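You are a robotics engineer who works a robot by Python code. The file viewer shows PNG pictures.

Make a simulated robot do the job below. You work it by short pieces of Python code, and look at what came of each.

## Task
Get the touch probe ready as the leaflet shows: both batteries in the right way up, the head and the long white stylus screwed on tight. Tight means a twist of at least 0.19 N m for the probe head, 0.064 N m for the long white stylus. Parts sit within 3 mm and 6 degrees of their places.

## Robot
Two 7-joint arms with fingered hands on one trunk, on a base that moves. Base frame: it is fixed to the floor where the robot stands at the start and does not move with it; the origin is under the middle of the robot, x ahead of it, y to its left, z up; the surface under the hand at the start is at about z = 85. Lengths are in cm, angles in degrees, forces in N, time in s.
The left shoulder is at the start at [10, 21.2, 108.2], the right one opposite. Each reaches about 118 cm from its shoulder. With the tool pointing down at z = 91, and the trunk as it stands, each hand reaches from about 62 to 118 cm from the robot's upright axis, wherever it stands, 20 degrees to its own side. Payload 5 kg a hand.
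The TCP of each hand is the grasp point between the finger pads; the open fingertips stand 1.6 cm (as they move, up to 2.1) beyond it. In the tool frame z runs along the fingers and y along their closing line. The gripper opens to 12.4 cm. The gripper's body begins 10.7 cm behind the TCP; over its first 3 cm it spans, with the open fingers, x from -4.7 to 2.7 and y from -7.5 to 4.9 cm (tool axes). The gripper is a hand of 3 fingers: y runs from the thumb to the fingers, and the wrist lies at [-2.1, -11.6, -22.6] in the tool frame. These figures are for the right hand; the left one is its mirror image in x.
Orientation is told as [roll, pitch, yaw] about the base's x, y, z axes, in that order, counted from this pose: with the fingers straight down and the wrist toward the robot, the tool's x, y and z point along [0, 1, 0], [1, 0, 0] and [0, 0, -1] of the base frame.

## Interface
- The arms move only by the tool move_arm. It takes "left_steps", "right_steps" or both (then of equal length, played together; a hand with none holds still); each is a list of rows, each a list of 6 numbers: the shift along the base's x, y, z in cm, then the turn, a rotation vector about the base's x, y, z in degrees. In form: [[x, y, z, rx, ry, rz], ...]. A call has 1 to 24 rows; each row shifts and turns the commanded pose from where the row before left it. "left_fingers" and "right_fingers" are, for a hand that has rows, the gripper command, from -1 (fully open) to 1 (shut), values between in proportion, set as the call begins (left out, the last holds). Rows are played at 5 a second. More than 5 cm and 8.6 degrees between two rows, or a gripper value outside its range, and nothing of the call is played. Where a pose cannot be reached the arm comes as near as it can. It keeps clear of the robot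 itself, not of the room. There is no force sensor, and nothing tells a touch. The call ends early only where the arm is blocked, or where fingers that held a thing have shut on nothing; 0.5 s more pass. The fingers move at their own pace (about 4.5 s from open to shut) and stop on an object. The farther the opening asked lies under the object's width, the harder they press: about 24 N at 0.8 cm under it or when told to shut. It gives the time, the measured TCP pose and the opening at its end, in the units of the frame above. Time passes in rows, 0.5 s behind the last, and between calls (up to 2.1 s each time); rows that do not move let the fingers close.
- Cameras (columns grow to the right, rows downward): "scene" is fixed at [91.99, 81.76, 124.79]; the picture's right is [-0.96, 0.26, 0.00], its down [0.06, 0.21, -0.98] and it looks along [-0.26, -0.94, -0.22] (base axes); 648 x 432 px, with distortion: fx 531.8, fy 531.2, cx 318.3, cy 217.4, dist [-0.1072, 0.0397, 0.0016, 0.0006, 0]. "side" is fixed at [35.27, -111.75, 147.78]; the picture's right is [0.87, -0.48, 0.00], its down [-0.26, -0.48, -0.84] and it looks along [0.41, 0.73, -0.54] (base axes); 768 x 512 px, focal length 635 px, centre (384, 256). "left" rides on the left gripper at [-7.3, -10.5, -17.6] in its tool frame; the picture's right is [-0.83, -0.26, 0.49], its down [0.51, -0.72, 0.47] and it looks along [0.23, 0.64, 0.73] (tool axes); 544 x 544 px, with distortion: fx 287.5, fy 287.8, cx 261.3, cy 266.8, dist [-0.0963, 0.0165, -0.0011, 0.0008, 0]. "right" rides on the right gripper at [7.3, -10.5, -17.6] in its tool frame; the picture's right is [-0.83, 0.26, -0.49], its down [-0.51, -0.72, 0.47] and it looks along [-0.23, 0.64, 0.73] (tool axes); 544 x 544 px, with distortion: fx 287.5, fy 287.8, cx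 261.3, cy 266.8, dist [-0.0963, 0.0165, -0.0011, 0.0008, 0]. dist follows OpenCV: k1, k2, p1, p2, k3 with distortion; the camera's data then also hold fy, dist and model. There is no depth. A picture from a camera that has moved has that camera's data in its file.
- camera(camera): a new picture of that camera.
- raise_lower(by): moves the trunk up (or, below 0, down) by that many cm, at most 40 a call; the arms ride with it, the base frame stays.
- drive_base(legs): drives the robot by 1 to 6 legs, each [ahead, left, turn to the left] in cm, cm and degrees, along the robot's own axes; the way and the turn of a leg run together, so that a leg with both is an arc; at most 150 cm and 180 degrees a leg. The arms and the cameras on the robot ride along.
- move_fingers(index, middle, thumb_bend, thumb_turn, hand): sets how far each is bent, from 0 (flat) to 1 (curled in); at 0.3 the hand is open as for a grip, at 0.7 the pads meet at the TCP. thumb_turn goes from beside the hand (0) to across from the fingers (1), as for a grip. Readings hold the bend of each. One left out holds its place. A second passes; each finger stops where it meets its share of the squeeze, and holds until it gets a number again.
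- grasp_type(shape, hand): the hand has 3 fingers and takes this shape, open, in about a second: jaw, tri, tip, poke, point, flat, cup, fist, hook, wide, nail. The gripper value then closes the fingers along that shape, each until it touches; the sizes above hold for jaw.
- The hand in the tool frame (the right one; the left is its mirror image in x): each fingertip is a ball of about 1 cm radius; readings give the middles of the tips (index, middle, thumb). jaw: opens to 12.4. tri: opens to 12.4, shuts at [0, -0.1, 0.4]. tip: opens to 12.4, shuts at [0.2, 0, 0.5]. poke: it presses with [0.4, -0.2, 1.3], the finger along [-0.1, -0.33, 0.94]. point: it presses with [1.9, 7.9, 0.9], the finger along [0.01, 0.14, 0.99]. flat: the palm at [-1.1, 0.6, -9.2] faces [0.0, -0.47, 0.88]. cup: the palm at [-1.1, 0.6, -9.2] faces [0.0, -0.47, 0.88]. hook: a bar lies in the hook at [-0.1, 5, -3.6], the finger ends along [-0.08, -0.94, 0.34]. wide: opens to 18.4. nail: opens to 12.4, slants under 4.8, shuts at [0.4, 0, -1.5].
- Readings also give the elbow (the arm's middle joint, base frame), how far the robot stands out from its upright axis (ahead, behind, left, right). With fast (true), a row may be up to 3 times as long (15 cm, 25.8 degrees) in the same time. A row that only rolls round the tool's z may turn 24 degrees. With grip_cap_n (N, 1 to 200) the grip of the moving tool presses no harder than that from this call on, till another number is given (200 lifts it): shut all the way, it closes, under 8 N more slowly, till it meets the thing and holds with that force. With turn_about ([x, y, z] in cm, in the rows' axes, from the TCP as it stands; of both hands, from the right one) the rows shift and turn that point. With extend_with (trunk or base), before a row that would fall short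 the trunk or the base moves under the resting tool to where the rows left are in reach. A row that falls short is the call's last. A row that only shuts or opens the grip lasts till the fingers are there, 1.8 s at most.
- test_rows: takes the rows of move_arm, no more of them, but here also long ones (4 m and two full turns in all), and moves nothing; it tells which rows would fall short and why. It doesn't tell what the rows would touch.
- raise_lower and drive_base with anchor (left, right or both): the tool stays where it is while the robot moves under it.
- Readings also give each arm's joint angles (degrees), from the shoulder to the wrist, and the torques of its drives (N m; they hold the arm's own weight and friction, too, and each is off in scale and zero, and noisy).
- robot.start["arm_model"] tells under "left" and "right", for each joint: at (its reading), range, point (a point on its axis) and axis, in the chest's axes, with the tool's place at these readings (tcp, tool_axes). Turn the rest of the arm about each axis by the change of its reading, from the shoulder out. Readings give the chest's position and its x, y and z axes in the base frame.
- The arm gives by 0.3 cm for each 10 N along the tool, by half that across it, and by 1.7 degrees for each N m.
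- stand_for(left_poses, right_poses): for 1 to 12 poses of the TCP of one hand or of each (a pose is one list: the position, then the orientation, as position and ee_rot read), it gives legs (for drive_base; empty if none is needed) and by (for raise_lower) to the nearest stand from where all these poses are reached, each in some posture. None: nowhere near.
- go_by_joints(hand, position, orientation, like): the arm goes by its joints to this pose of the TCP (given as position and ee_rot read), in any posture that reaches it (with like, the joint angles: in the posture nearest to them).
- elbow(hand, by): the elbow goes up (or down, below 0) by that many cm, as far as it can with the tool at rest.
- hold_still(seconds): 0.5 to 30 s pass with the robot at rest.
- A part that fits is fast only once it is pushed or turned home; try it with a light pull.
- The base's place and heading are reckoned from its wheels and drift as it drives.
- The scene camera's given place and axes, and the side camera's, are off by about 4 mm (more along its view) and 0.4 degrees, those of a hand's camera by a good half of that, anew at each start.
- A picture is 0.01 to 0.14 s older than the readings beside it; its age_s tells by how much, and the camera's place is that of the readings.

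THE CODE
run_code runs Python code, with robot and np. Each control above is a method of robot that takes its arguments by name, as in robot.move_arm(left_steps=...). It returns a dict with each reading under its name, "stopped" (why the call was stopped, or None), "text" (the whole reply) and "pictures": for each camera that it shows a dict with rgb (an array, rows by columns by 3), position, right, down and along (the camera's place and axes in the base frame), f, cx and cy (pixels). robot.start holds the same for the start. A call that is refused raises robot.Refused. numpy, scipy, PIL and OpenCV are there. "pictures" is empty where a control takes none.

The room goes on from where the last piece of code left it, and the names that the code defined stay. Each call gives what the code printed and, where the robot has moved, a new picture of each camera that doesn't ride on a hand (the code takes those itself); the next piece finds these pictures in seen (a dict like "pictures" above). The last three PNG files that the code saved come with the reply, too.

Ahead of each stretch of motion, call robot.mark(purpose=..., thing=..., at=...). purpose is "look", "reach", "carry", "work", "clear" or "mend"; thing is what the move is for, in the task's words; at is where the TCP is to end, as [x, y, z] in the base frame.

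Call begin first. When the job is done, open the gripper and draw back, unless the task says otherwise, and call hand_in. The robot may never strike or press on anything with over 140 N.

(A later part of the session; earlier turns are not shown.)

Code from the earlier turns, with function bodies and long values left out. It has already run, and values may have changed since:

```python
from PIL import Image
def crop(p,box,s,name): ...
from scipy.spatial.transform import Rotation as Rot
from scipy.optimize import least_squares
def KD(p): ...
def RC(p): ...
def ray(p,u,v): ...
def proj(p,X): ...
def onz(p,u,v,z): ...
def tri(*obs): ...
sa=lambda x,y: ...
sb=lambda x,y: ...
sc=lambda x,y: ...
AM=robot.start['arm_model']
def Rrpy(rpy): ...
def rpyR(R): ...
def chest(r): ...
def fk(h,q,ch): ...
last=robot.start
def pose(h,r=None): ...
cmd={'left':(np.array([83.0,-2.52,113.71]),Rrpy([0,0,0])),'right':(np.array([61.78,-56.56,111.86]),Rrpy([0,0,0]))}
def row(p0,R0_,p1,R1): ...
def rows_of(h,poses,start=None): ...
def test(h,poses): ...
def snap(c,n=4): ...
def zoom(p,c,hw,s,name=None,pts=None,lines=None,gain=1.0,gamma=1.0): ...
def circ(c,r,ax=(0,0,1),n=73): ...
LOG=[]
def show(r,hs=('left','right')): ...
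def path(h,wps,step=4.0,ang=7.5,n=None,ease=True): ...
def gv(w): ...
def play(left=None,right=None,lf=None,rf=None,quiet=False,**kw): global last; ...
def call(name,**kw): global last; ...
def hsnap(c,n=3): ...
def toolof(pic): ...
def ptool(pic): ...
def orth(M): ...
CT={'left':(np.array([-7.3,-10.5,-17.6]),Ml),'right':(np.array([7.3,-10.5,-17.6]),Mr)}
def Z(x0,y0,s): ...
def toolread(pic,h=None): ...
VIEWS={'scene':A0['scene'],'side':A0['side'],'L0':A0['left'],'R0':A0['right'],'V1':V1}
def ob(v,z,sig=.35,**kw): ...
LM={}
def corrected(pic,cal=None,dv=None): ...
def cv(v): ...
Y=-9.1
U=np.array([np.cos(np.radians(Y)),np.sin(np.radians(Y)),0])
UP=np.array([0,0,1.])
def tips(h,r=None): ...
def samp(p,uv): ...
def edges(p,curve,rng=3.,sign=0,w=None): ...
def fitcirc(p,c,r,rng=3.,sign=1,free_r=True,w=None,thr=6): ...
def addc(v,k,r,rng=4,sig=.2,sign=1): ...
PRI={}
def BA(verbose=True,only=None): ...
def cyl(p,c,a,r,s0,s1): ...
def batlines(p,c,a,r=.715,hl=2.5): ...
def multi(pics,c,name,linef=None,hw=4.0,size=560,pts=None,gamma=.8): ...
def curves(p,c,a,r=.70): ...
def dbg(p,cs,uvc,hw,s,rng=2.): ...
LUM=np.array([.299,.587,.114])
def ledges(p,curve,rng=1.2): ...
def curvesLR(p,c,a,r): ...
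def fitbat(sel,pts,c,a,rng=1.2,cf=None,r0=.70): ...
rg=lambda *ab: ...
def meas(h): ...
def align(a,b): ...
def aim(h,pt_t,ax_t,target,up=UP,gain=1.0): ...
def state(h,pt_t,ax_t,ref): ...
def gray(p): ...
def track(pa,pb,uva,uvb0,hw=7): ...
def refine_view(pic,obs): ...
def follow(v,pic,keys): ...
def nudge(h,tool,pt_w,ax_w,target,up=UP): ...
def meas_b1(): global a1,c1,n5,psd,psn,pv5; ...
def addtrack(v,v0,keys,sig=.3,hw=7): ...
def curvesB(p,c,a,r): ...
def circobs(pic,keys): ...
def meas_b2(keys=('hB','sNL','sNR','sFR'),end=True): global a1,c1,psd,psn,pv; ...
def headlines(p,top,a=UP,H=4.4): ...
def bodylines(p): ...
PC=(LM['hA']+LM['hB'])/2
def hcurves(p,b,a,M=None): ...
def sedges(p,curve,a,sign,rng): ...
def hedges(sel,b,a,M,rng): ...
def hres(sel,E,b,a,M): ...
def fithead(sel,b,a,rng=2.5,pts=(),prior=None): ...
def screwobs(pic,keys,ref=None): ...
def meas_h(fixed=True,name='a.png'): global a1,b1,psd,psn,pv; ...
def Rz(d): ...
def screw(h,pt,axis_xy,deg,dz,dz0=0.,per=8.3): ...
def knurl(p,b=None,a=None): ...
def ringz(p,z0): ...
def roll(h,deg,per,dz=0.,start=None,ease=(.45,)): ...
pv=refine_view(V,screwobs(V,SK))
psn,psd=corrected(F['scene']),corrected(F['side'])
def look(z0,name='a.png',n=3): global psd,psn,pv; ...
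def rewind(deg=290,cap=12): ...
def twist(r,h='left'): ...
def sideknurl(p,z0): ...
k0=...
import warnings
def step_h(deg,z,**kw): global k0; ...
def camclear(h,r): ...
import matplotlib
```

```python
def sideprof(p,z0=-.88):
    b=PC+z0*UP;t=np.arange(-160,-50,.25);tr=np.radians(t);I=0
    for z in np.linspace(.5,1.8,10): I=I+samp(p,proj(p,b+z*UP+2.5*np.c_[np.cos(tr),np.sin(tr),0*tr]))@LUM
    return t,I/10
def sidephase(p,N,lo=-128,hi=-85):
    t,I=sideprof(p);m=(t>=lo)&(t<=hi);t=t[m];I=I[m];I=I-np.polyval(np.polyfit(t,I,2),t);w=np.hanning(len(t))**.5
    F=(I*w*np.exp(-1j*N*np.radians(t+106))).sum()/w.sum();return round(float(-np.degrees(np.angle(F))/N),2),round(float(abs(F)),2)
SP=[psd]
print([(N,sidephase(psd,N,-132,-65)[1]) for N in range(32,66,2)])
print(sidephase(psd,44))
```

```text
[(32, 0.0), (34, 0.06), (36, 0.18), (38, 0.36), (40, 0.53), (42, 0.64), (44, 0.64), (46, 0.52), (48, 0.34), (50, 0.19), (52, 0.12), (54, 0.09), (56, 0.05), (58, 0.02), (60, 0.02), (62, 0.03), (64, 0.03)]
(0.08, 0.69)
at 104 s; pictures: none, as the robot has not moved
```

```python
for deg in (-19,-20):
    r=play(left=roll('left',deg,7));look(-.88,'b.png');SP.append(psd)
    print('twist',twist(r),[sidephase(p,44,-130,-88) for p in SP])
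ims=[zoom(p,proj(p,PC+.3*UP)[0],(18,14),15,gain=3,gamma=.8) for p in SP]
Image.fromarray(np.vstack(ims)).save('a.png')
```

```text
t 104.9 stopped None chest [8.51, 0.02, 109.2]
left [58.29, -24.1, 94.2] [0.0, 0.2, 162.0] cmd [ 58.39 -24.12  94.47] [  0.   0. 161.] w 4.04 [0.57, 0.58, 0.57, 1.0] [[-1.32, 2.88, 0.51], [1.32, 2.82, 0.42], [-0.3, -3.27, 0.42]]
   q [136.3, -5.5, -91.8, 73.4, 133.5, -107.1, -114.0] tau [45.85, 3.62, 15.15, -3.92, 0.72, -0.95, -0.33] elbow [56.51, 13.07, 116.22]
3 screws dv [-0.05  0.06  0.09  0.01  0.    0.01] res 1.8901296612212295
ring z [(-0.893, 12), (-0.835, 21), (-0.87, 21)] knurl (np.int64(47), -1.14, 1.24)
twist 0.3 [(-0.02, 0.66), (0.03, 0.69)]
t 106.2 stopped None chest [8.26, 0.03, 109.31]
left [58.37, -24.11, 94.45] [-0.3, 0.0, 141.9] cmd [ 58.39 -24.12  94.47] [  0.   0. 141.] w 3.98 [0.58, 0.58, 0.57, 1.0] [[-1.4, 2.86, 0.55], [1.25, 2.92, 0.48], [-0.3, -3.27, 0.42]]
   q [138.0, -9.0, -93.5, 72.5, 129.2, -114.8, -131.3] tau [43.5, 3.24, 14.86, -4.29, 1.15, -1.31, -0.37] elbow [56.02, 10.16, 117.27]
3 screws dv [ 0.01  0.06 -0.01  0.02 -0.01 -0.  ] res 1.28308202352083
ring z [(-0.88, 11), (-0.831, 15), (-0.865, 21)] knurl (np.int64(47), -3.15, 0.71)
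twist 0.23 [(-0.02, 0.66), (0.03, 0.69), (0.13, 0.7)]
at 106 s; pictures: scene, side, b.png, a.png
```

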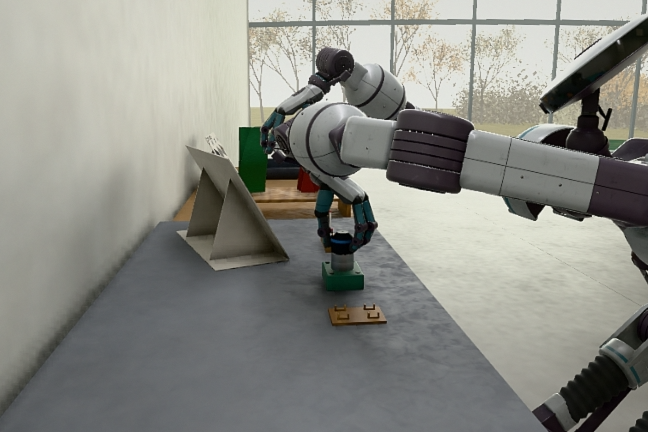

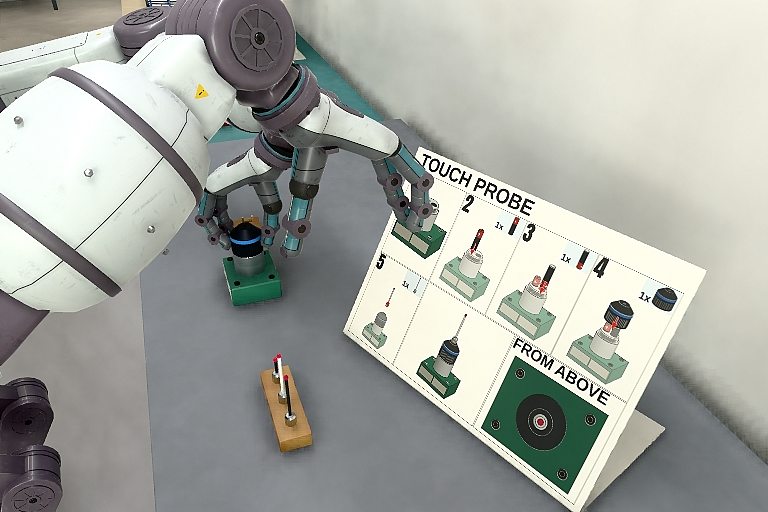

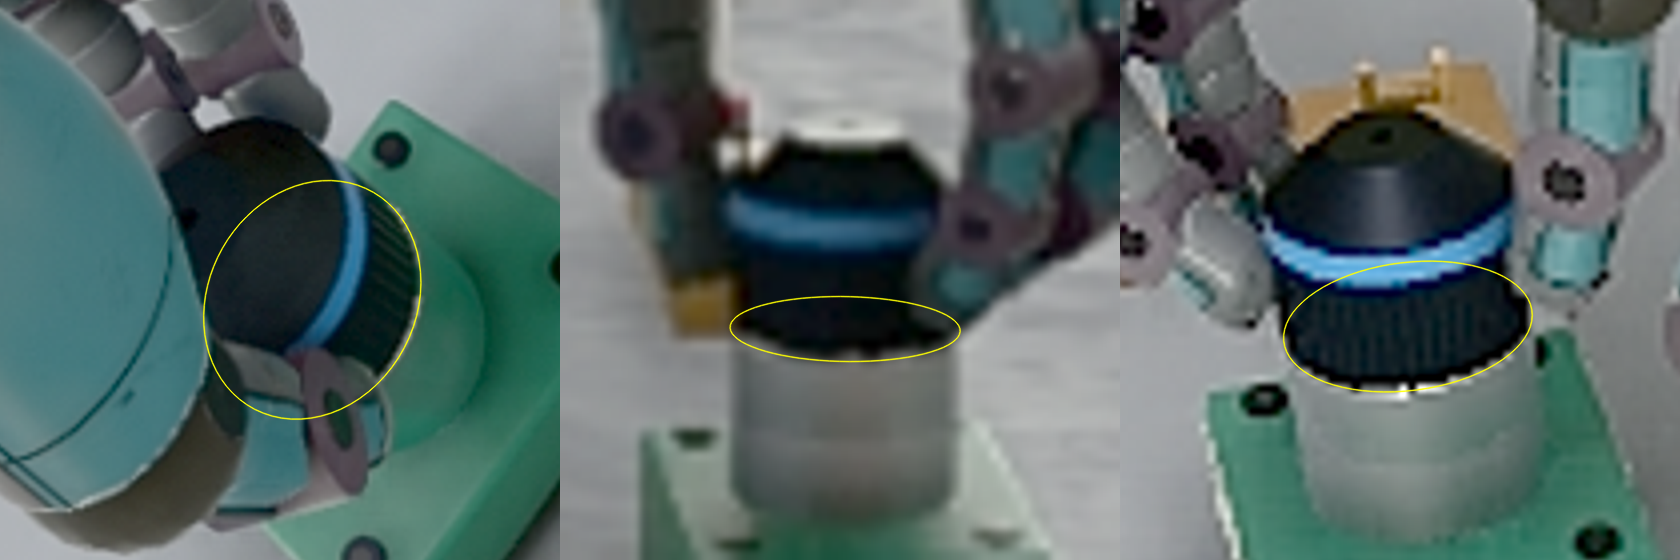

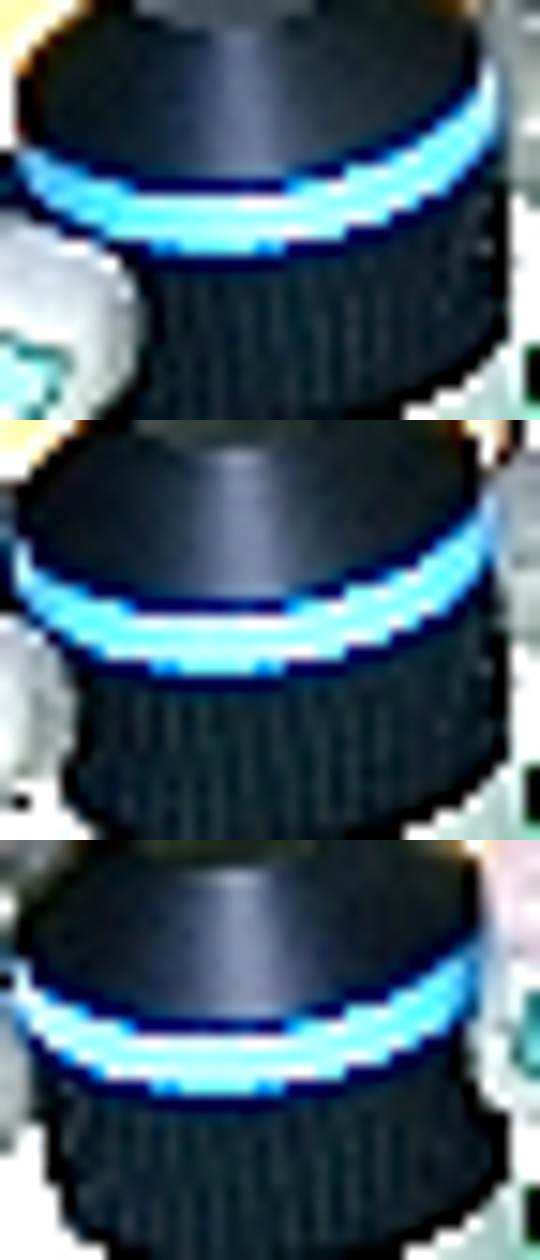

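```python
ZH=-.87;HT=PC+(ZH+4.4)*UP;print('head top',HT)
print({k:LM[k] for k in ['tW','tK','tS','kNL','kNR','kFL','kFR']})
SB=np.r_[LM['tW'][:2],LM['kNL'][2]];print(SB,np.mean([LM[k] for k in ['kNL','kNR','kFL','kFR']],0))
SM=dict(r=.7,h=1.1,hc=1.45,L=LM['tW'][2]-SB[2])
def stylines(p,b,a=UP):
    d=b+SM['L']*a-p['position']
    return cyl(p,b,a,SM['r'],0,SM['h'])+cyl(p,b,a,.2,SM['hc'],SM['L'])+[circ(b,SM['r'],a),circ(b+SM['h']*a,SM['r'],a),circ(b+SM['hc']*a,.3,a),circ(b+SM['L']*a,.3,d)]
SBs=np.r_[LM['tS'][:2],SB[2]];SBk=np.r_[LM['tK'][:2],SB[2]]
multi([cv('V4'),cv('V6'),cv('side'),cv('R0')],SB+1*UP,'a.png',lambda p:stylines(p,SB)+stylines(p,SBk)+stylines(p,SBs)[:2]+stylines(p,SBs)[4:7],hw=4,size=700)
Rk=Rrpy([0,0,Y])
test('right',[(SB+12*UP,Rk),(SB+1.5*UP,Rk),(SB+14*UP,Rk),(HT+4*UP,Rrpy([0,0,20]))]+[(HT+1.5*UP,Rrpy([0,0,y])) for y in range(20,-140,-10)])
test('right',[(SB+12*UP,Rk),(SB+1.5*UP,Rk),(SB+14*UP,Rk),(HT+4*UP,Rrpy([0,0,20]))]+[(HT+1.5*UP,Rrpy([0,0,y])) for y in range(20,300,20)]);0
```

```text
head top [ 58.39 -24.12  96.71]
{'tW': array([ 52.66, -53.61,  94.71]), 'tK': array([ 52.02, -57.52,  94.72]), 'tS': array([ 53.29, -49.65,  90.7 ]), 'kNL': array([ 51.71, -46.91,  86.92]), 'kNR': array([ 49.68, -59.73,  86.92]), 'kFL': array([ 55.69, -47.49,  86.92]), 'kFR': array([ 53.59, -60.33,  86.92])}
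[ 52.66 -53.61  86.92] [ 52.67 -53.61  86.92]
right right hand would fall short: row 4, 5, 6, 7, 8, 9, 12, 13, 14, 15, 16, 17, 18, 19, 20 (row 4: the arm would meet the other arm; short by 9.0 cm and 8.0 degrees; the last pose is in reach with the trunk moved by 25.0 cm; with extend_with the robot looks for a place from which the rows are in reach)
right fingertips at the last pose, as now bent (base frame): [[54.5, -30.1, 97.8], [52.5, -28.6, 97.7], [63.0, -18.6, 98.0]]
right right hand would fall short: row 4, 5, 6, 7, 8, 9, 10, 11, 12, 13, 14, 15, 16, 17, 18 (row 4: the arm would meet the other arm; short by 9.0 cm and 8.0 degrees; the last pose is in reach with the trunk moved by -10.0 cm; with extend_with the robot looks for a place from which the rows are in reach)
right fingertips at the last pose, as now bent (base frame): [[60.5, -30.9, 97.8], [58.0, -31.5, 97.7], [57.1, -17.0, 98.0]]
at 106 s; pictures: scene, side, a.png
```

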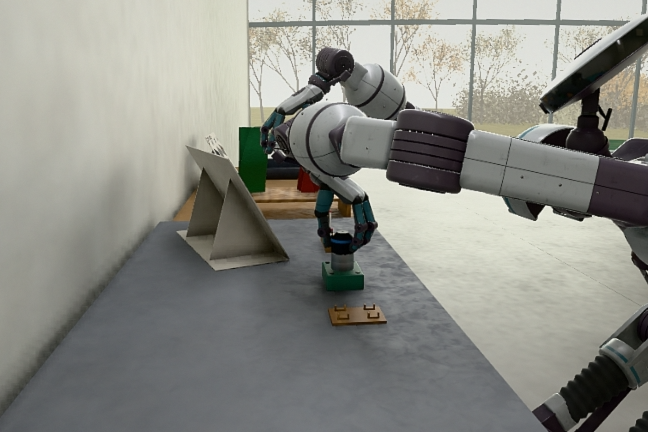

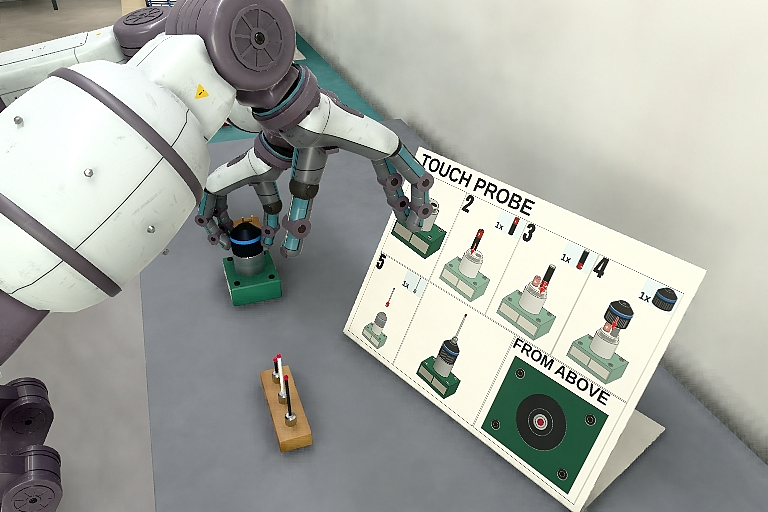

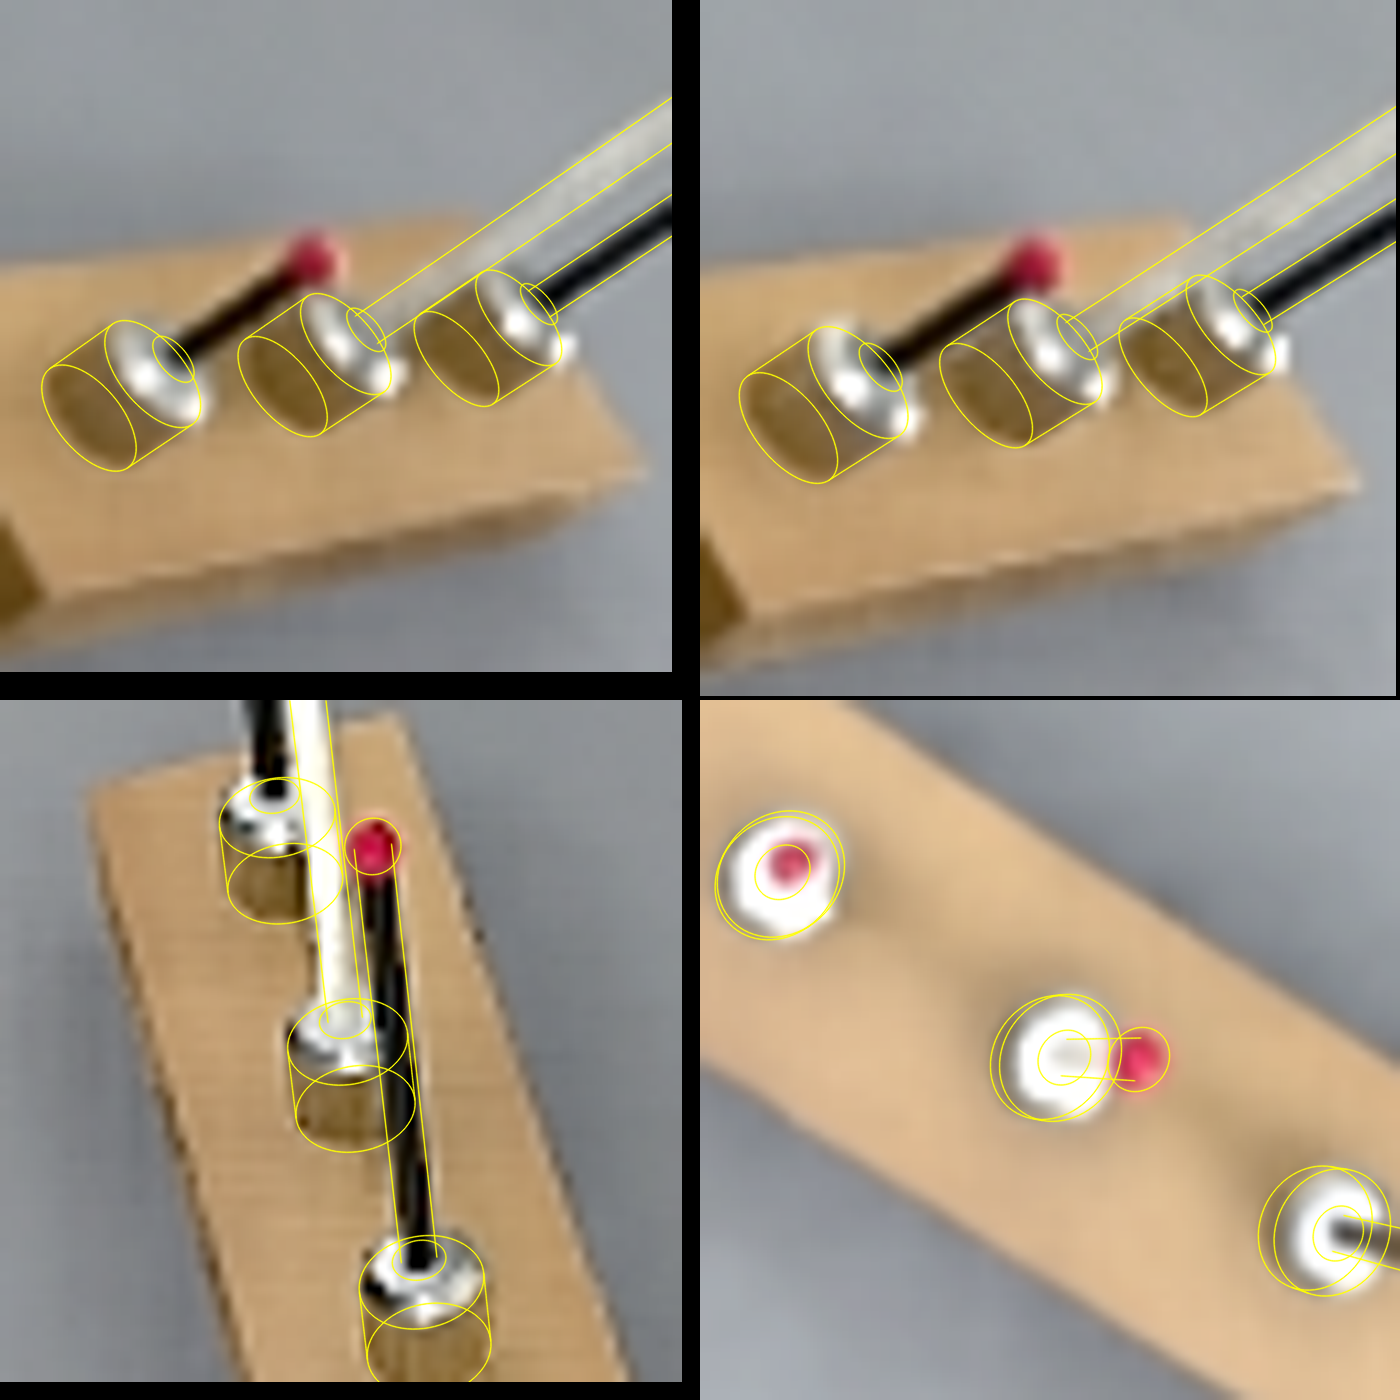

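```python
def ik(h,p,R,q0,ch,reg=.02):
    lo,hi=np.array(AM[h]['range']).T;q0=np.clip(np.array(q0,float),lo+.01,hi-.01)
    def f(q):
        pp,RR,_,_=fk(h,q,ch);return np.r_[pp-p,Rot.from_matrix(RR@R.T).as_rotvec(degrees=True),reg*(q-q0)]
    s=least_squares(f,q0,bounds=(lo,hi));return s.x,np.abs(s.fun[:6]).max()
def simpath(h,ps):
    q=np.array(last[h+'_joint angles']);ch=chest(last)
    for p,R in ps:
        q,e=ik(h,p,R,q,ch);r_=dict(last);r_[h+'_joint angles']=q;pts=fk(h,q,ch)[2]
        print(np.round(p,1),np.round(q),'e %.1f'%e,'cam',camclear(h,r_),np.round(p+R@CT[h][0]),'wrist',np.round(pts[5]),'elb',np.round(pts[3]))
p0,R0c=cmd['left']
tl=lambda d:Rot.from_euler('x',-d,degrees=True).as_matrix()
LP=(np.array([52,1.5,96.5]),Rrpy([0,0,-35]))
wl=[(p0+4.5*UP,R0c),([60,-18,104],tl(30)@Rrpy([0,0,-205])),([61,-10,105],tl(40)@Rrpy([0,0,-160])),([58,-3,101],tl(22)@Rrpy([0,0,-100])),LP]
pl=path('left',wl,step=2.5,ang=11);print(len(pl))
simpath('left',pl)
t=test('left',pl[:24])
```

```text
26
[ 58.4 -24.1  95.4] [ 140.   -9.  -94.   72.  131. -115. -133.] e 0.0 cam (6.9, 8.2) [ 71. -25. 113.] wrist [ 66. -33. 118.] elb [ 55.  10. 119.]
[ 58.4 -24.1  97.3] [ 142.   -9.  -95.   71.  133. -115. -134.] e 0.0 cam (6.8, 8.3) [ 71. -25. 115.] wrist [ 66. -33. 120.] elb [ 55.  10. 121.]
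[ 58.4 -24.1  99.2] [ 144.   -9.  -95.   71.  135. -115. -134.] e 0.0 cam (6.7, 8.3) [ 71. -25. 117.] wrist [ 66. -33. 122.] elb [ 54.  10. 122.]
[ 58.7 -23.2 100.9] [ 144.   -4.  -92.   75.  136. -109. -133.] e 0.0 cam (6.6, 8.4) [ 72. -20. 118.] wrist [ 67. -28. 124.] elb [ 55.  15. 122.]
[ 59.2 -21.3 102.5] [ 143.    3.  -89.   80.  137. -104. -133.] e 0.0 cam (6.4, 8.6) [ 72. -15. 119.] wrist [ 68. -22. 126.] elb [ 56.  20. 122.]
[ 59.8 -19.2 103.6] [ 141.   10.  -86.   85.  138.  -98. -133.] e 0.0 cam (6.0, 8.8) [ 73. -10. 119.] wrist [ 69. -16. 127.] elb [ 56.  26. 121.]
[ 60.1 -17.4 104.1] [ 139.   15.  -84.   88.  139.  -93. -132.] e 0.0 cam (5.9, 8.9) [ 73.  -6. 118.] wrist [ 70. -11. 127.] elb [ 56.  30. 119.]
[ 60.4 -15.6 104.5] [ 138.   19.  -84.   90.  143.  -90. -127.] e 0.0 cam (6.2, 8.7) [ 72.  -2. 116.] wrist [ 72.  -7. 126.] elb [ 55.  33. 118.]
[ 60.7 -13.9 104.7] [ 136.   23.  -83.   92.  146.  -86. -122.] e 0.0 cam (6.5, 8.5) [ 72.   2. 115.] wrist [ 73.  -3. 125.] elb [ 55.  36. 116.]
[ 60.9 -12.2 104.9] [ 135.   27.  -83.   94.  149.  -81. -118.] e 0.0 cam (6.5, 8.5) [ 71.   5. 114.] wrist [ 73.   1. 123.] elb [ 54.  40. 115.]
[ 61.  -10.6 105. ] [ 133.   31.  -83.   97.  151.  -75. -114.] e 0.0 cam (6.4, 8.6) [ 69.   8. 112.] wrist [ 73.   4. 122.] elb [ 52.  43. 114.]
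[ 61.   -9.3 104.9] [ 133.   35.  -84.   99.  153.  -70. -108.] e 0.0 cam (6.3, 8.7) [ 67.  10. 112.] wrist [ 72.   7. 121.] elb [ 51.  45. 113.]
[ 60.7  -8.1 104.6] [ 134.   38.  -86.  102.  153.  -65. -100.] e 0.0 cam (6.1, 8.8) [ 65.  12. 112.] wrist [ 71.   9. 120.] elb [ 50.  47. 114.]
[ 60.4  -6.9 104. ] [136.  40. -88. 106. 153. -60. -93.] e 0.0 cam (5.7, 9.0) [ 62.  13. 112.] wrist [ 69.  11. 120.] elb [ 48.  49. 115.]
[ 59.8  -5.8 103.3] [138.  43. -91. 109. 152. -54. -85.] e 0.0 cam (5.1, 9.4) [ 60.  14. 112.] wrist [ 68.  13. 119.] elb [ 46.  51. 116.]
[ 59.3  -4.8 102.5] [141.  46. -95. 112. 151. -49. -76.] e 0.0 cam (4.3, 9.8) [ 57.  15. 112.] wrist [ 66.  14. 119.] elb [ 45.  53. 117.]
[ 58.6  -3.9 101.7] [144.  48. -99. 115. 149. -44. -67.] e 0.0 cam (3.3, 10.2) [ 55.  15. 112.] wrist [ 64.  15. 118.] elb [ 43.  54. 118.]
[ 58.  -3. 101.] [ 148.   49. -104.  118.  147.  -39.  -57.] e 0.0 cam (2.1, 10.5) [ 53.  14. 113.] wrist [ 62.  16. 118.] elb [ 42.  55. 120.]
[ 57.4  -2.2 100.4] [ 156.   50. -112.  123.  141.  -32.  -45.] e 0.0 cam (0.4, 10.7) [ 50.  14. 113.] wrist [ 59.  16. 118.] elb [ 40.  55. 123.]
[56.7 -1.5 99.8] [ 166.   48. -122.  127.  136.  -25.  -32.] e 0.0 cam (-1.4, 10.6) [ 47.  12. 114.] wrist [ 56.  16. 118.] elb [ 37.  55. 128.]
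[55.9 -0.8 99.1] [ 170.   48. -125.  131.  118.  -23.   -6.] e 0.1 cam (-3.0, 10.3) [ 45.  11. 114.] wrist [ 53.  16. 118.] elb [ 36.  55. 130.]
[55.1 -0.2 98.5] [ 170.   48. -123.  134.   97.  -27.   21.] e 0.0 cam (-4.7, 9.6) [ 43.   9. 114.] wrist [ 51.  15. 119.] elb [ 36.  55. 130.]
[54.2  0.4 97.9] [ 170.   48. -121.  137.   85.  -34.   41.] e 0.0 cam (-6.4, 8.6) [ 41.   7. 114.] wrist [ 48.  14. 119.] elb [ 36.  55. 130.]
[53.2  1.  97.3] [ 170.   46. -119.  139.   79.  -42.   56.] e 0.0 cam (-7.8, 7.3) [ 40.   4. 114.] wrist [ 46.  12. 119.] elb [ 37.  54. 131.]
[52.4  1.3 96.8] [ 170.   44. -118.  141.   78.  -48.   66.] e 0.0 cam (-8.8, 6.1) [ 39.   3. 114.] wrist [ 44.  11. 119.] elb [ 37.  52. 132.]
[52.   1.5 96.5] [ 170.   43. -117.  141.   77.  -52.   70.] e 0.0 cam (-9.2, 5.4) [ 39.   2. 114.] wrist [ 44.  10. 119.] elb [ 38.  52. 132.]
left every row is in reach
left fingertips at the last pose, as now bent (base frame): [[54.2, -2.1, 96.9], [56.1, -0.2, 96.8], [50.7, 3.1, 96.6]]
at 106 s; pictures: scene, side
```

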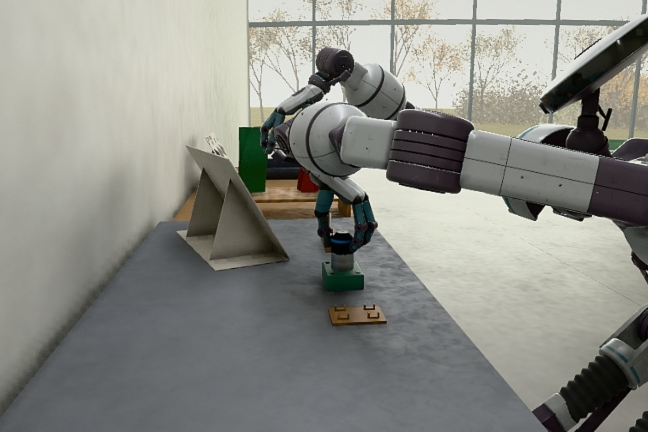

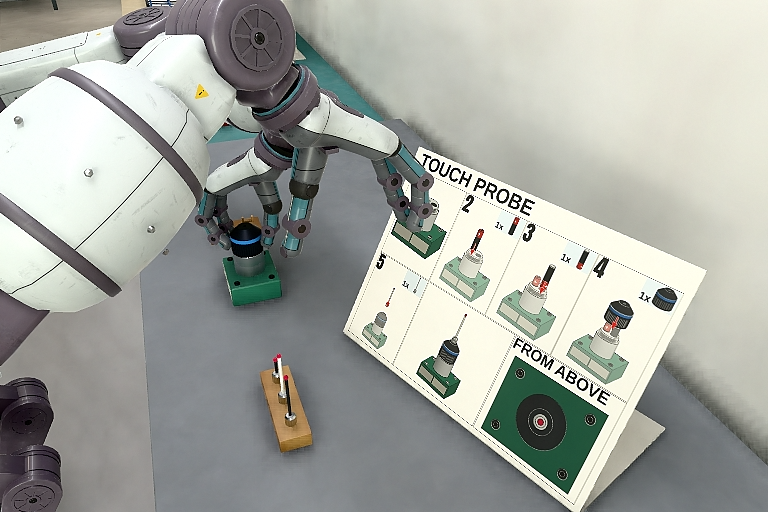

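```python
LP=(np.array([54,-0.5,96.0]),Rrpy([5,0,-36]))
wl=[(p0+4.5*UP,R0c),([60,-18,104],tl(28)@Rrpy([0,0,-205])),([61,-10,105],tl(36)@Rrpy([0,0,-160])),([59,-4.5,101],tl(18)@Rrpy([0,0,-100])),LP]
pl=path('left',wl,step=2.5,ang=8);print(len(pl))
robot.mark(purpose='clear',thing='probe head',at=list(map(float,LP[0])))
r=play(left=[cmd['left']],lf=gv(7.5),quiet=True)
n1=len(pl)-14
r=play(left=pl[:n1])
GR=np.array([.15,-.2,.5]);Rk=Rrpy([5,0,Y]);pk=SB+1.05*UP-Rk@GR
if not r['stopped']:
    robot.mark(purpose='reach',thing='long white stylus',at=list(map(float,pk)))
    r=call('grasp_type',shape='tip',hand='right')
    pr=path('right',[(pk+13*UP+.6*U,Rk),(pk+9.5*UP,Rk)],n=14)
    r=play(left=pl[n1:],right=pr,rf=gv(3.0))
    W1=hsnap('right',3);L1=hsnap('left',4);G1={c:hsnap(c,2) for c in ['scene','side']}
    _=zoom(corrected(W1),(272,272),272,2,'a.png',pts=np.r_[np.array([LM[k] for k in LM if k[0] in 'stkl' and k!='th2']),tips('right'),[HT]])
    _=zoom(corrected(L1),(272,272),272,2,'b.png',pts=np.r_[np.array([LM[k] for k in LM if k[0] in 'stklb' and k!='th2']),[HT]])
    print('head knurl',sidephase(corrected(G1['side']),44,-130,-88),[ringz(corrected(x),ZH) for x in (G1['scene'],G1['side'],L1)])
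```

```text
34
t 112.2 stopped None chest [8.24, 0.13, 109.63]
left [59.96, -6.3, 102.71] [15.3, -19.5, -123.7] cmd [ 60.02  -6.2  102.86] [  15.4   -19.44 -124.21] w 7.69 [0.46, 0.46, 0.45, 1.0] [[-1.32, 4.73, 0.45], [1.15, 4.71, 0.47], [0.06, -4.8, 0.43]]
   q [133.9, 41.9, -85.2, 109.5, 141.5, -55.3, -69.4] tau [38.76, -1.17, 17.03, -4.61, 1.07, 0.98, 0.17] elbow [47.54, 50.5, 113.64]
t 116.5 stopped None chest [8.43, -0.04, 109.29]
left [54.03, -0.43, 95.87] [5.1, 0.0, -35.5] cmd [54.  -0.5 96. ] [  5.   0. -36.] w 7.69 [0.45, 0.46, 0.45, 1.0] [[-1.32, 4.73, 0.45], [1.15, 4.71, 0.47], [0.06, -4.8, 0.43]]
   q [150.6, 41.9, -97.9, 139.1, 71.8, -69.3, 66.9] tau [31.78, -2.64, 13.19, -7.97, -1.12, 0.48, 0.0] elbow [45.09, 50.26, 123.25]
right [52.84, -53.73, 97.93] [5.3, -0.2, -9.3] cmd [ 52.83 -53.83  97.96] [ 5.   0.  -9.1] w 2.97 [0.6, 0.93, 0.61, 1.0] [[0.13, 2.4, 0.47], [-1.36, -0.39, -5.59], [0.0, -2.56, 0.33]]
   q [31.1, 63.4, 44.5, 126.4, 72.1, -100.5, 26.5] tau [8.0, 30.39, 18.35, 1.39, -0.02, 1.02, 0.15] elbow [11.0, -64.79, 89.09]
a.png origin 0 0 scale 2
b.png origin 0 0 scale 2
head knurl (-3.11, 1.04) [(-0.853, 21), None, (-0.875, 20)]
at 116 s; pictures: scene, side, a.png, b.png
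```

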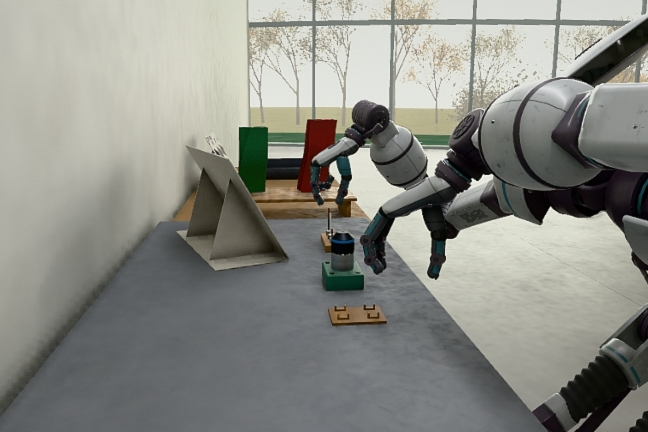

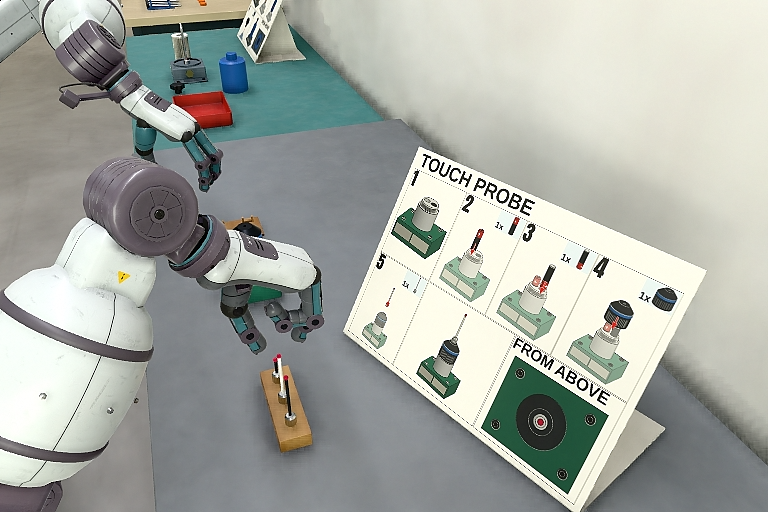

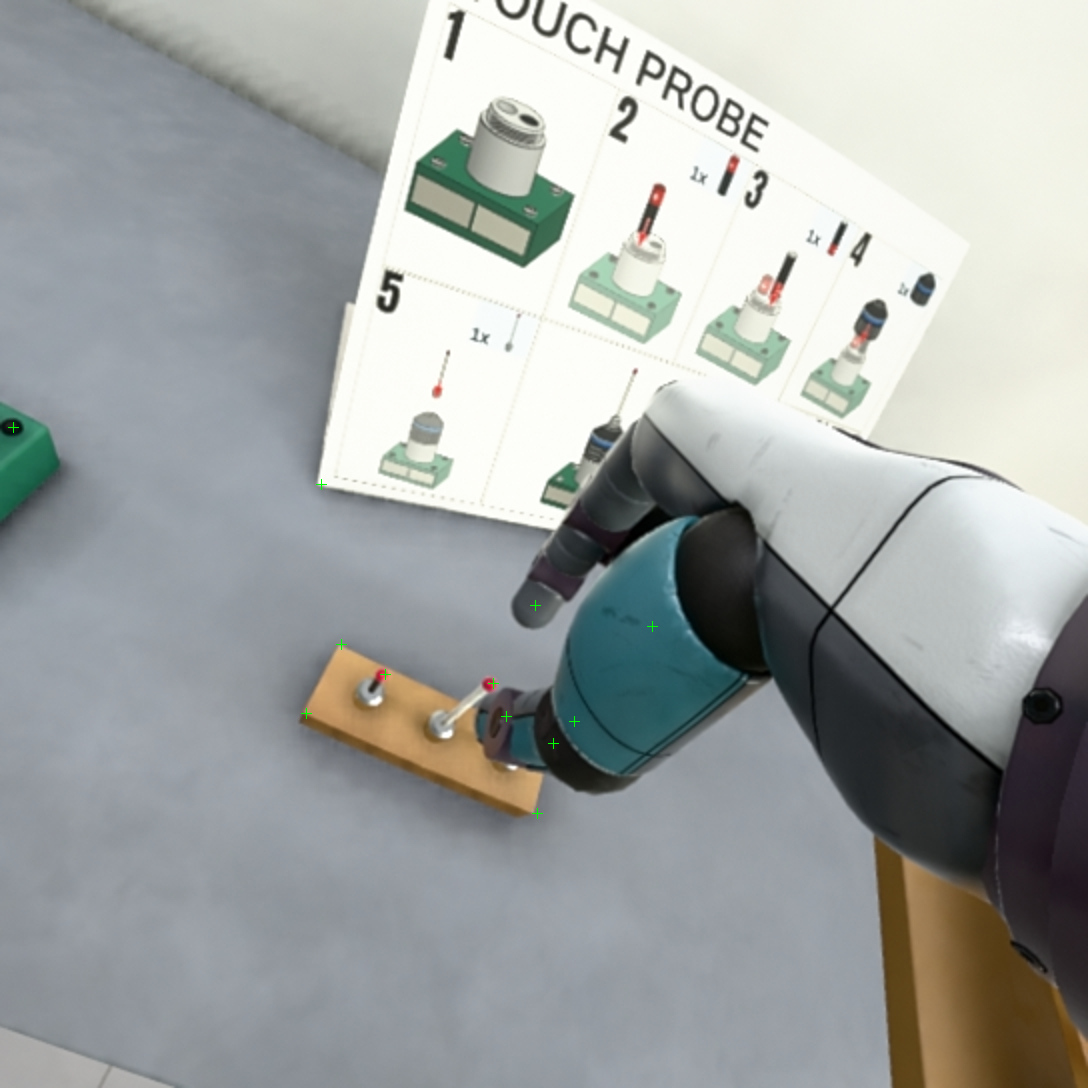

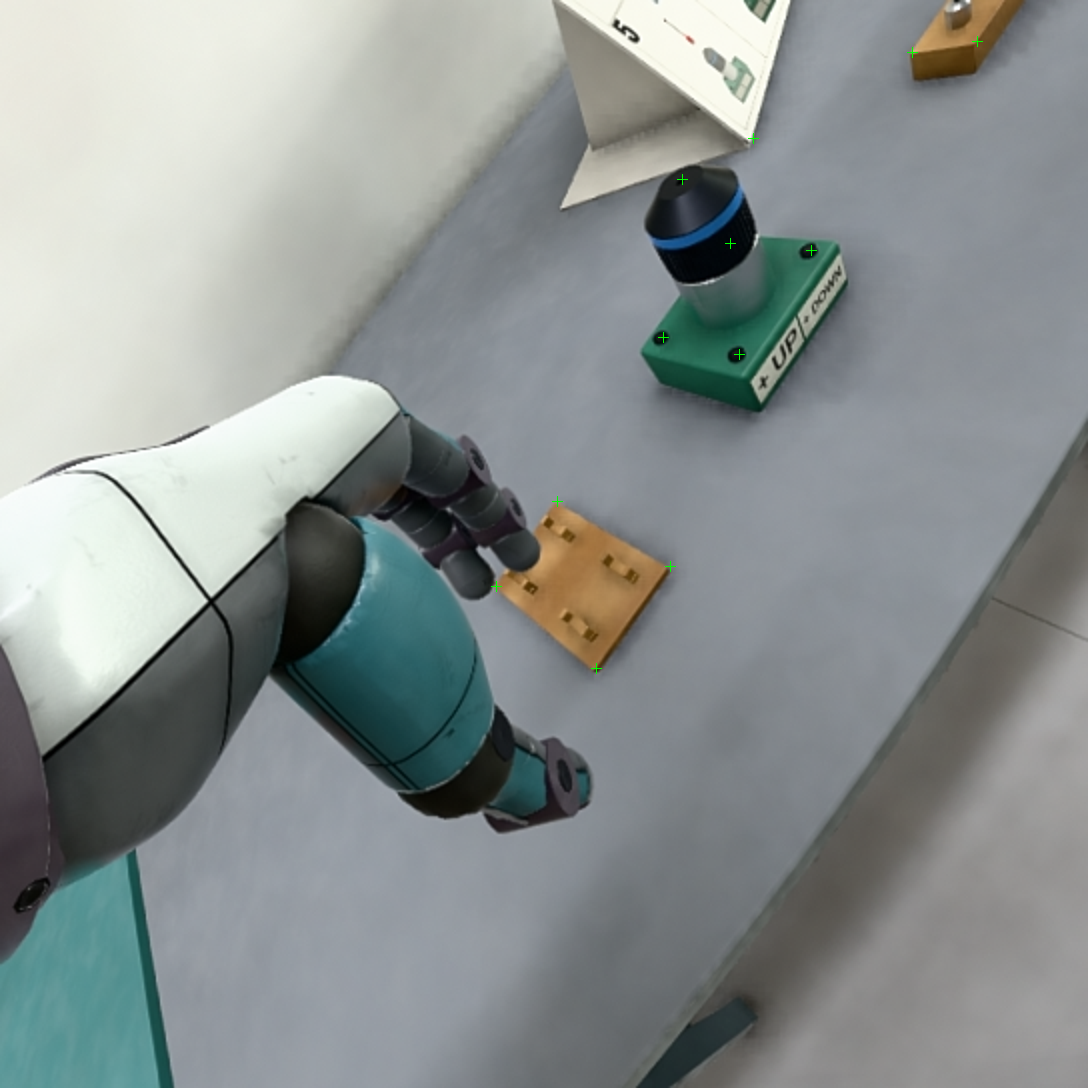

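```python
VIEWS['W1']=W1;VIEWS['L1']=L1
_=zoom(cv('W1'),(215,345),(72,64),8,'a.png')
a1_=zoom(corrected(G1['scene']),(332,200),24,14,pts=tips('right'));a2_=zoom(corrected(G1['side']),(280,335),48,7,pts=tips('right'))
Image.fromarray(np.hstack([a1_,a2_])).save('b.png')
_=zoom(cv('L1'),(372,142),(60,66),8,'c.png',gamma=.6)
```

```text
a.png origin 143 281 scale 8
c.png origin 312 76 scale 8
at 116 s; pictures: a.png, b.png, c.png
```

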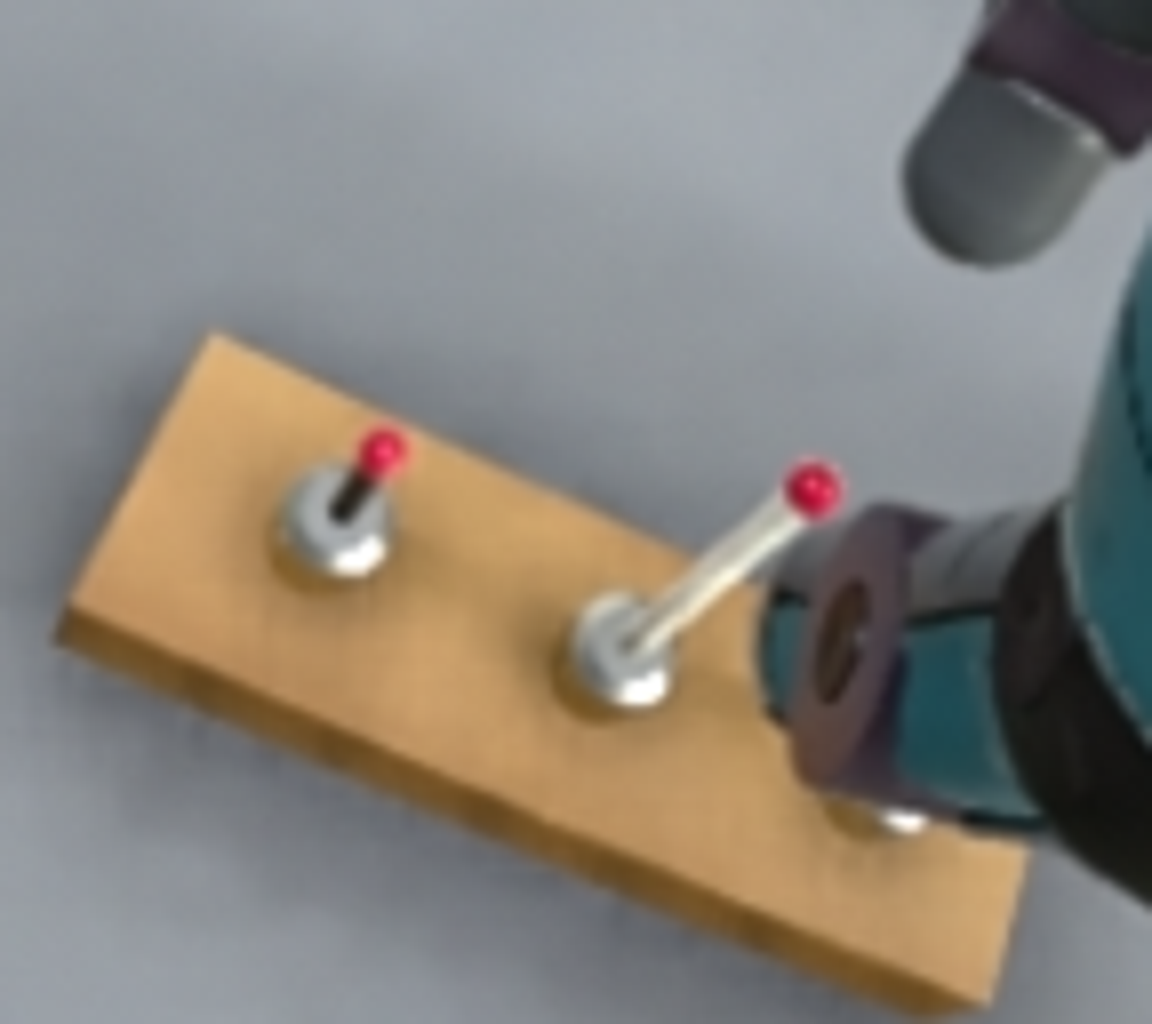

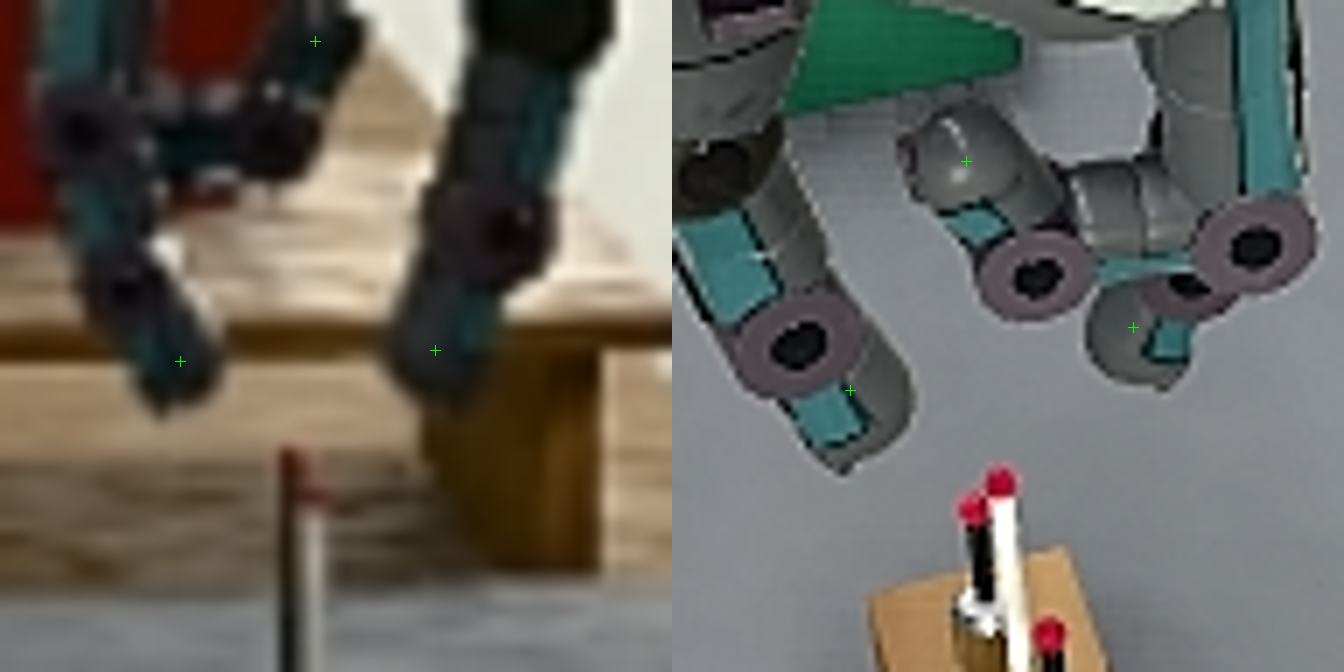

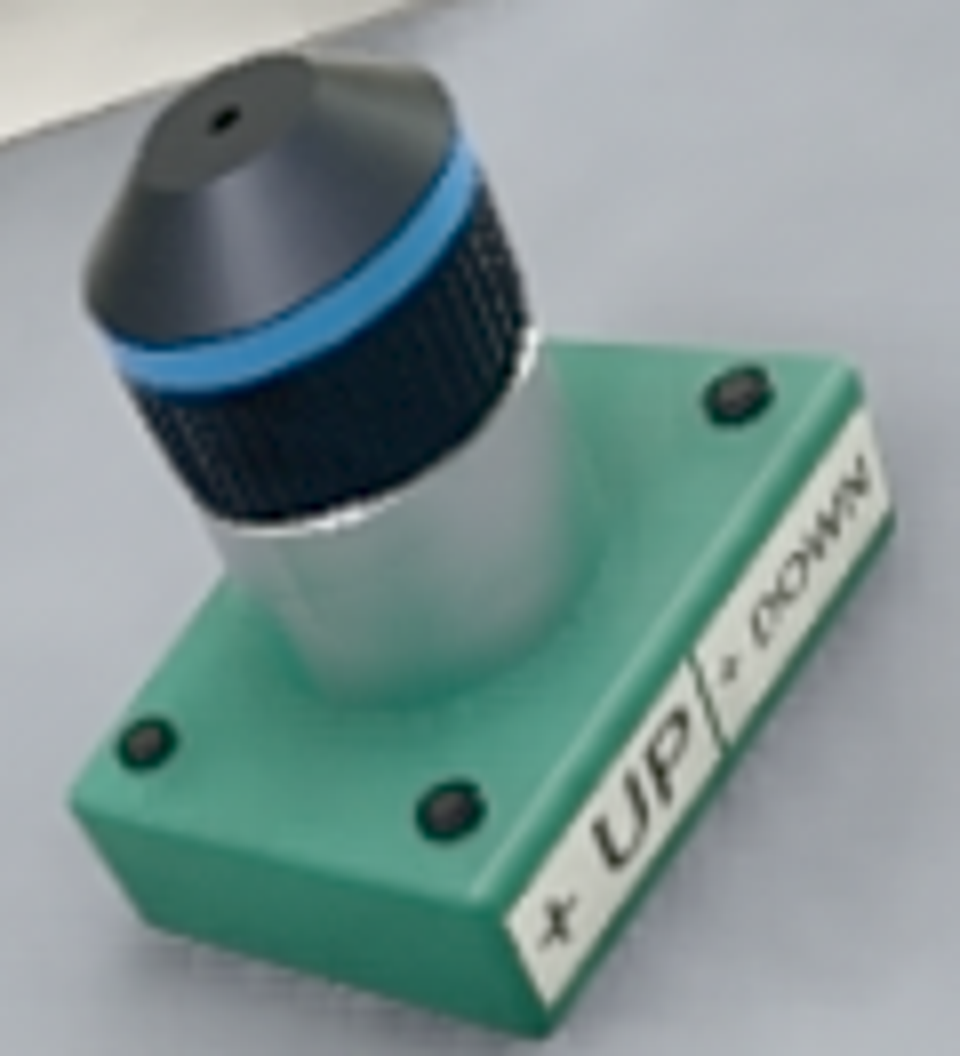

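```python
T=tips('right');PRI['iR']=(T[0],.07)
ob('W1',Z(143,281,8),.25,tW=(813,490),tS=(383,452))
ob('W1',Z(143,281,8),.5,kFL=(214,329),kNL=(70,603),kNR=(990,1007),iR=(988,181))
addc('W1','sFR',.51,2,.4)
ob('side',Z(232,287,7),.4,iR=(1138-672,331));ob('scene',Z(308,176,14),.4,iR=(178,358))
for k in ['sNL','sNR','sFL']: addc('L1',k,.51,2,.3)
ob('L1',Z(312,76,8),.2,top=(225,119));PRI['top']=(HT.copy(),np.array([.05,.05,.05]))
BA(only=['hA','hB','top','tW','tK','kNL','iR'])
PC=(LM['hA']+LM['hB'])/2;HT=PC+(ZH+4.4)*UP;print(HT)
SB=np.r_[LM['tW'][:2],LM['kNL'][2]];SBk=np.r_[LM['tK'][:2],SB[2]]
pk=SB+1.05*UP-Rk@GR
p,R=meas('right');print('pinch offset now',p+R@GR-SB,'cmd',cmd['right'][0]-pk)
```

```text
W1 sFR [ 60.48 -28.24  88.62] r 0.553 e 0.21 n 52 [  4.89 213.26] None
L1 sNL [ 56.33 -19.86  88.62] r 0.529 e 0.29 n 72 [367.89 176.96] None
L1 sNR [ 55.15 -27.37  88.62] r 0.563 e 0.38 n 72 [403.92 124.95] None
L1 sFL [ 61.89 -20.7   88.61] r 0.540 e 0.34 n 72 [329.67 168.72] None
scene rms 0.19 {} 
side rms 0.20 {} 
L0 rms 0.21 {} [-0.01 -0.   -0.03  0.02  0.02 -0.01]
R0 rms 0.20 {} [-0.02  0.06 -0.01  0.03 -0.   -0.02]
V1 rms 0.18 {} [ 0.05 -0.02  0.01 -0.01 -0.    0.03]
V2 rms 0.37 {'sFL': [-1.0, -0.2], 'bNR': [0.8, -0.2]} [ 0.    0.02  0.02 -0.02 -0.02  0.02]
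V4 rms 0.25 {'lBL': [0.1, 0.7]} [-0.06  0.04 -0.    0.01 -0.02 -0.01]
V6 rms 0.16 {} [-0.02  0.02 -0.03  0.02 -0.01  0.02]
V9 rms 0.20 {} [ 0.05  0.01  0.04  0.01 -0.01 -0.  ]
V13 rms 0.10 {} [ 0.03 -0.04 -0.01 -0.01 -0.01  0.01]
V11 rms 0.07 {} [ 0.   -0.03 -0.   -0.   -0.    0.  ]
W1 rms 0.17 {} [ 0.   -0.05  0.02 -0.02  0.02  0.01]
L1 rms 0.15 {} [-0.05 -0.04 -0.   -0.    0.01 -0.05]
scene [0.02 0.13 0.14 0.12 0.37 0.23] +- [0.24 0.24 0.25 0.1  0.1  0.18]
side [-0.05  0.16 -0.02 -0.   -0.12  0.12] +- [0.15 0.17 0.21 0.1  0.08 0.12]
left [-0.22 -0.28 -0.31 -0.03  0.06 -0.13] +- [0.05 0.05 0.04 0.07 0.08 0.06]
right [ 0.14 -0.12 -0.4   0.13  0.08 -0.14] +- [0.1  0.08 0.08 0.12 0.13 0.09]
hA [ 58.56 -23.2   93.2 ] +- [0.04 0.03 0.03] 
hB [ 58.27 -25.02  93.2 ] +- [0.04 0.03 0.03] 
top [ 58.39 -24.09  96.68] +- [0.04 0.04 0.04] [ 0.01  0.03 -0.03]
tW [ 52.66 -53.58  94.73] +- [0.04 0.06 0.05] 
tK [ 52.02 -57.51  94.74] +- [0.05 0.07 0.05] 
kNL [ 51.73 -46.88  86.95] +- [0.05 0.06 0.06] 
iR [ 55.26 -54.    97.47] +- [0.05 0.06 0.05] [ 0.02 -0.05 -0.01]
[ 58.41 -24.11  96.73]
pinch offset now [ 0.03  0.04 10.5 ] cmd [ 0.   -0.03  9.47]
at 116 s; pictures: none, as the robot has not moved
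```

```python
r=play(right=path('right',[(pk+.7*UP,Rk)],n=8))
p,R=meas('right');print('pinch offset',p+R@GR-SB);print(tips('right'))
W2=hsnap('right',3);G2={c:hsnap(c,2) for c in ['scene','side']}
multi([corrected(x) for x in (W2,G2['scene'],G2['side'])],SB+3*UP,'a.png',lambda p:stylines(p,SB)+stylines(p,SBk),pts=tips('right'),hw=6)
```

```text
t 118.4 stopped None chest [8.45, -0.02, 109.29]
right [52.97, -53.88, 89.14] [5.3, -0.1, -9.3] cmd [ 52.83 -53.8   89.19] [ 5.   0.  -9.1] w 2.97 [0.6, 0.93, 0.61, 1.0] [[0.13, 2.4, 0.47], [-1.36, -0.39, -5.59], [0.0, -2.56, 0.33]]
   q [25.1, 55.0, 43.1, 128.3, 64.4, -95.7, 21.8] tau [6.32, 28.72, 17.07, 5.46, -0.05, 1.01, 0.02] elbow [7.64, -61.69, 82.63]
pinch offset [ 0.15 -0.08  1.71]
[[ 55.37 -54.1   88.69]
 [ 52.27 -55.66  94.58]
 [ 50.45 -53.44  88.81]]
at 118 s; pictures: scene, side, a.png
```

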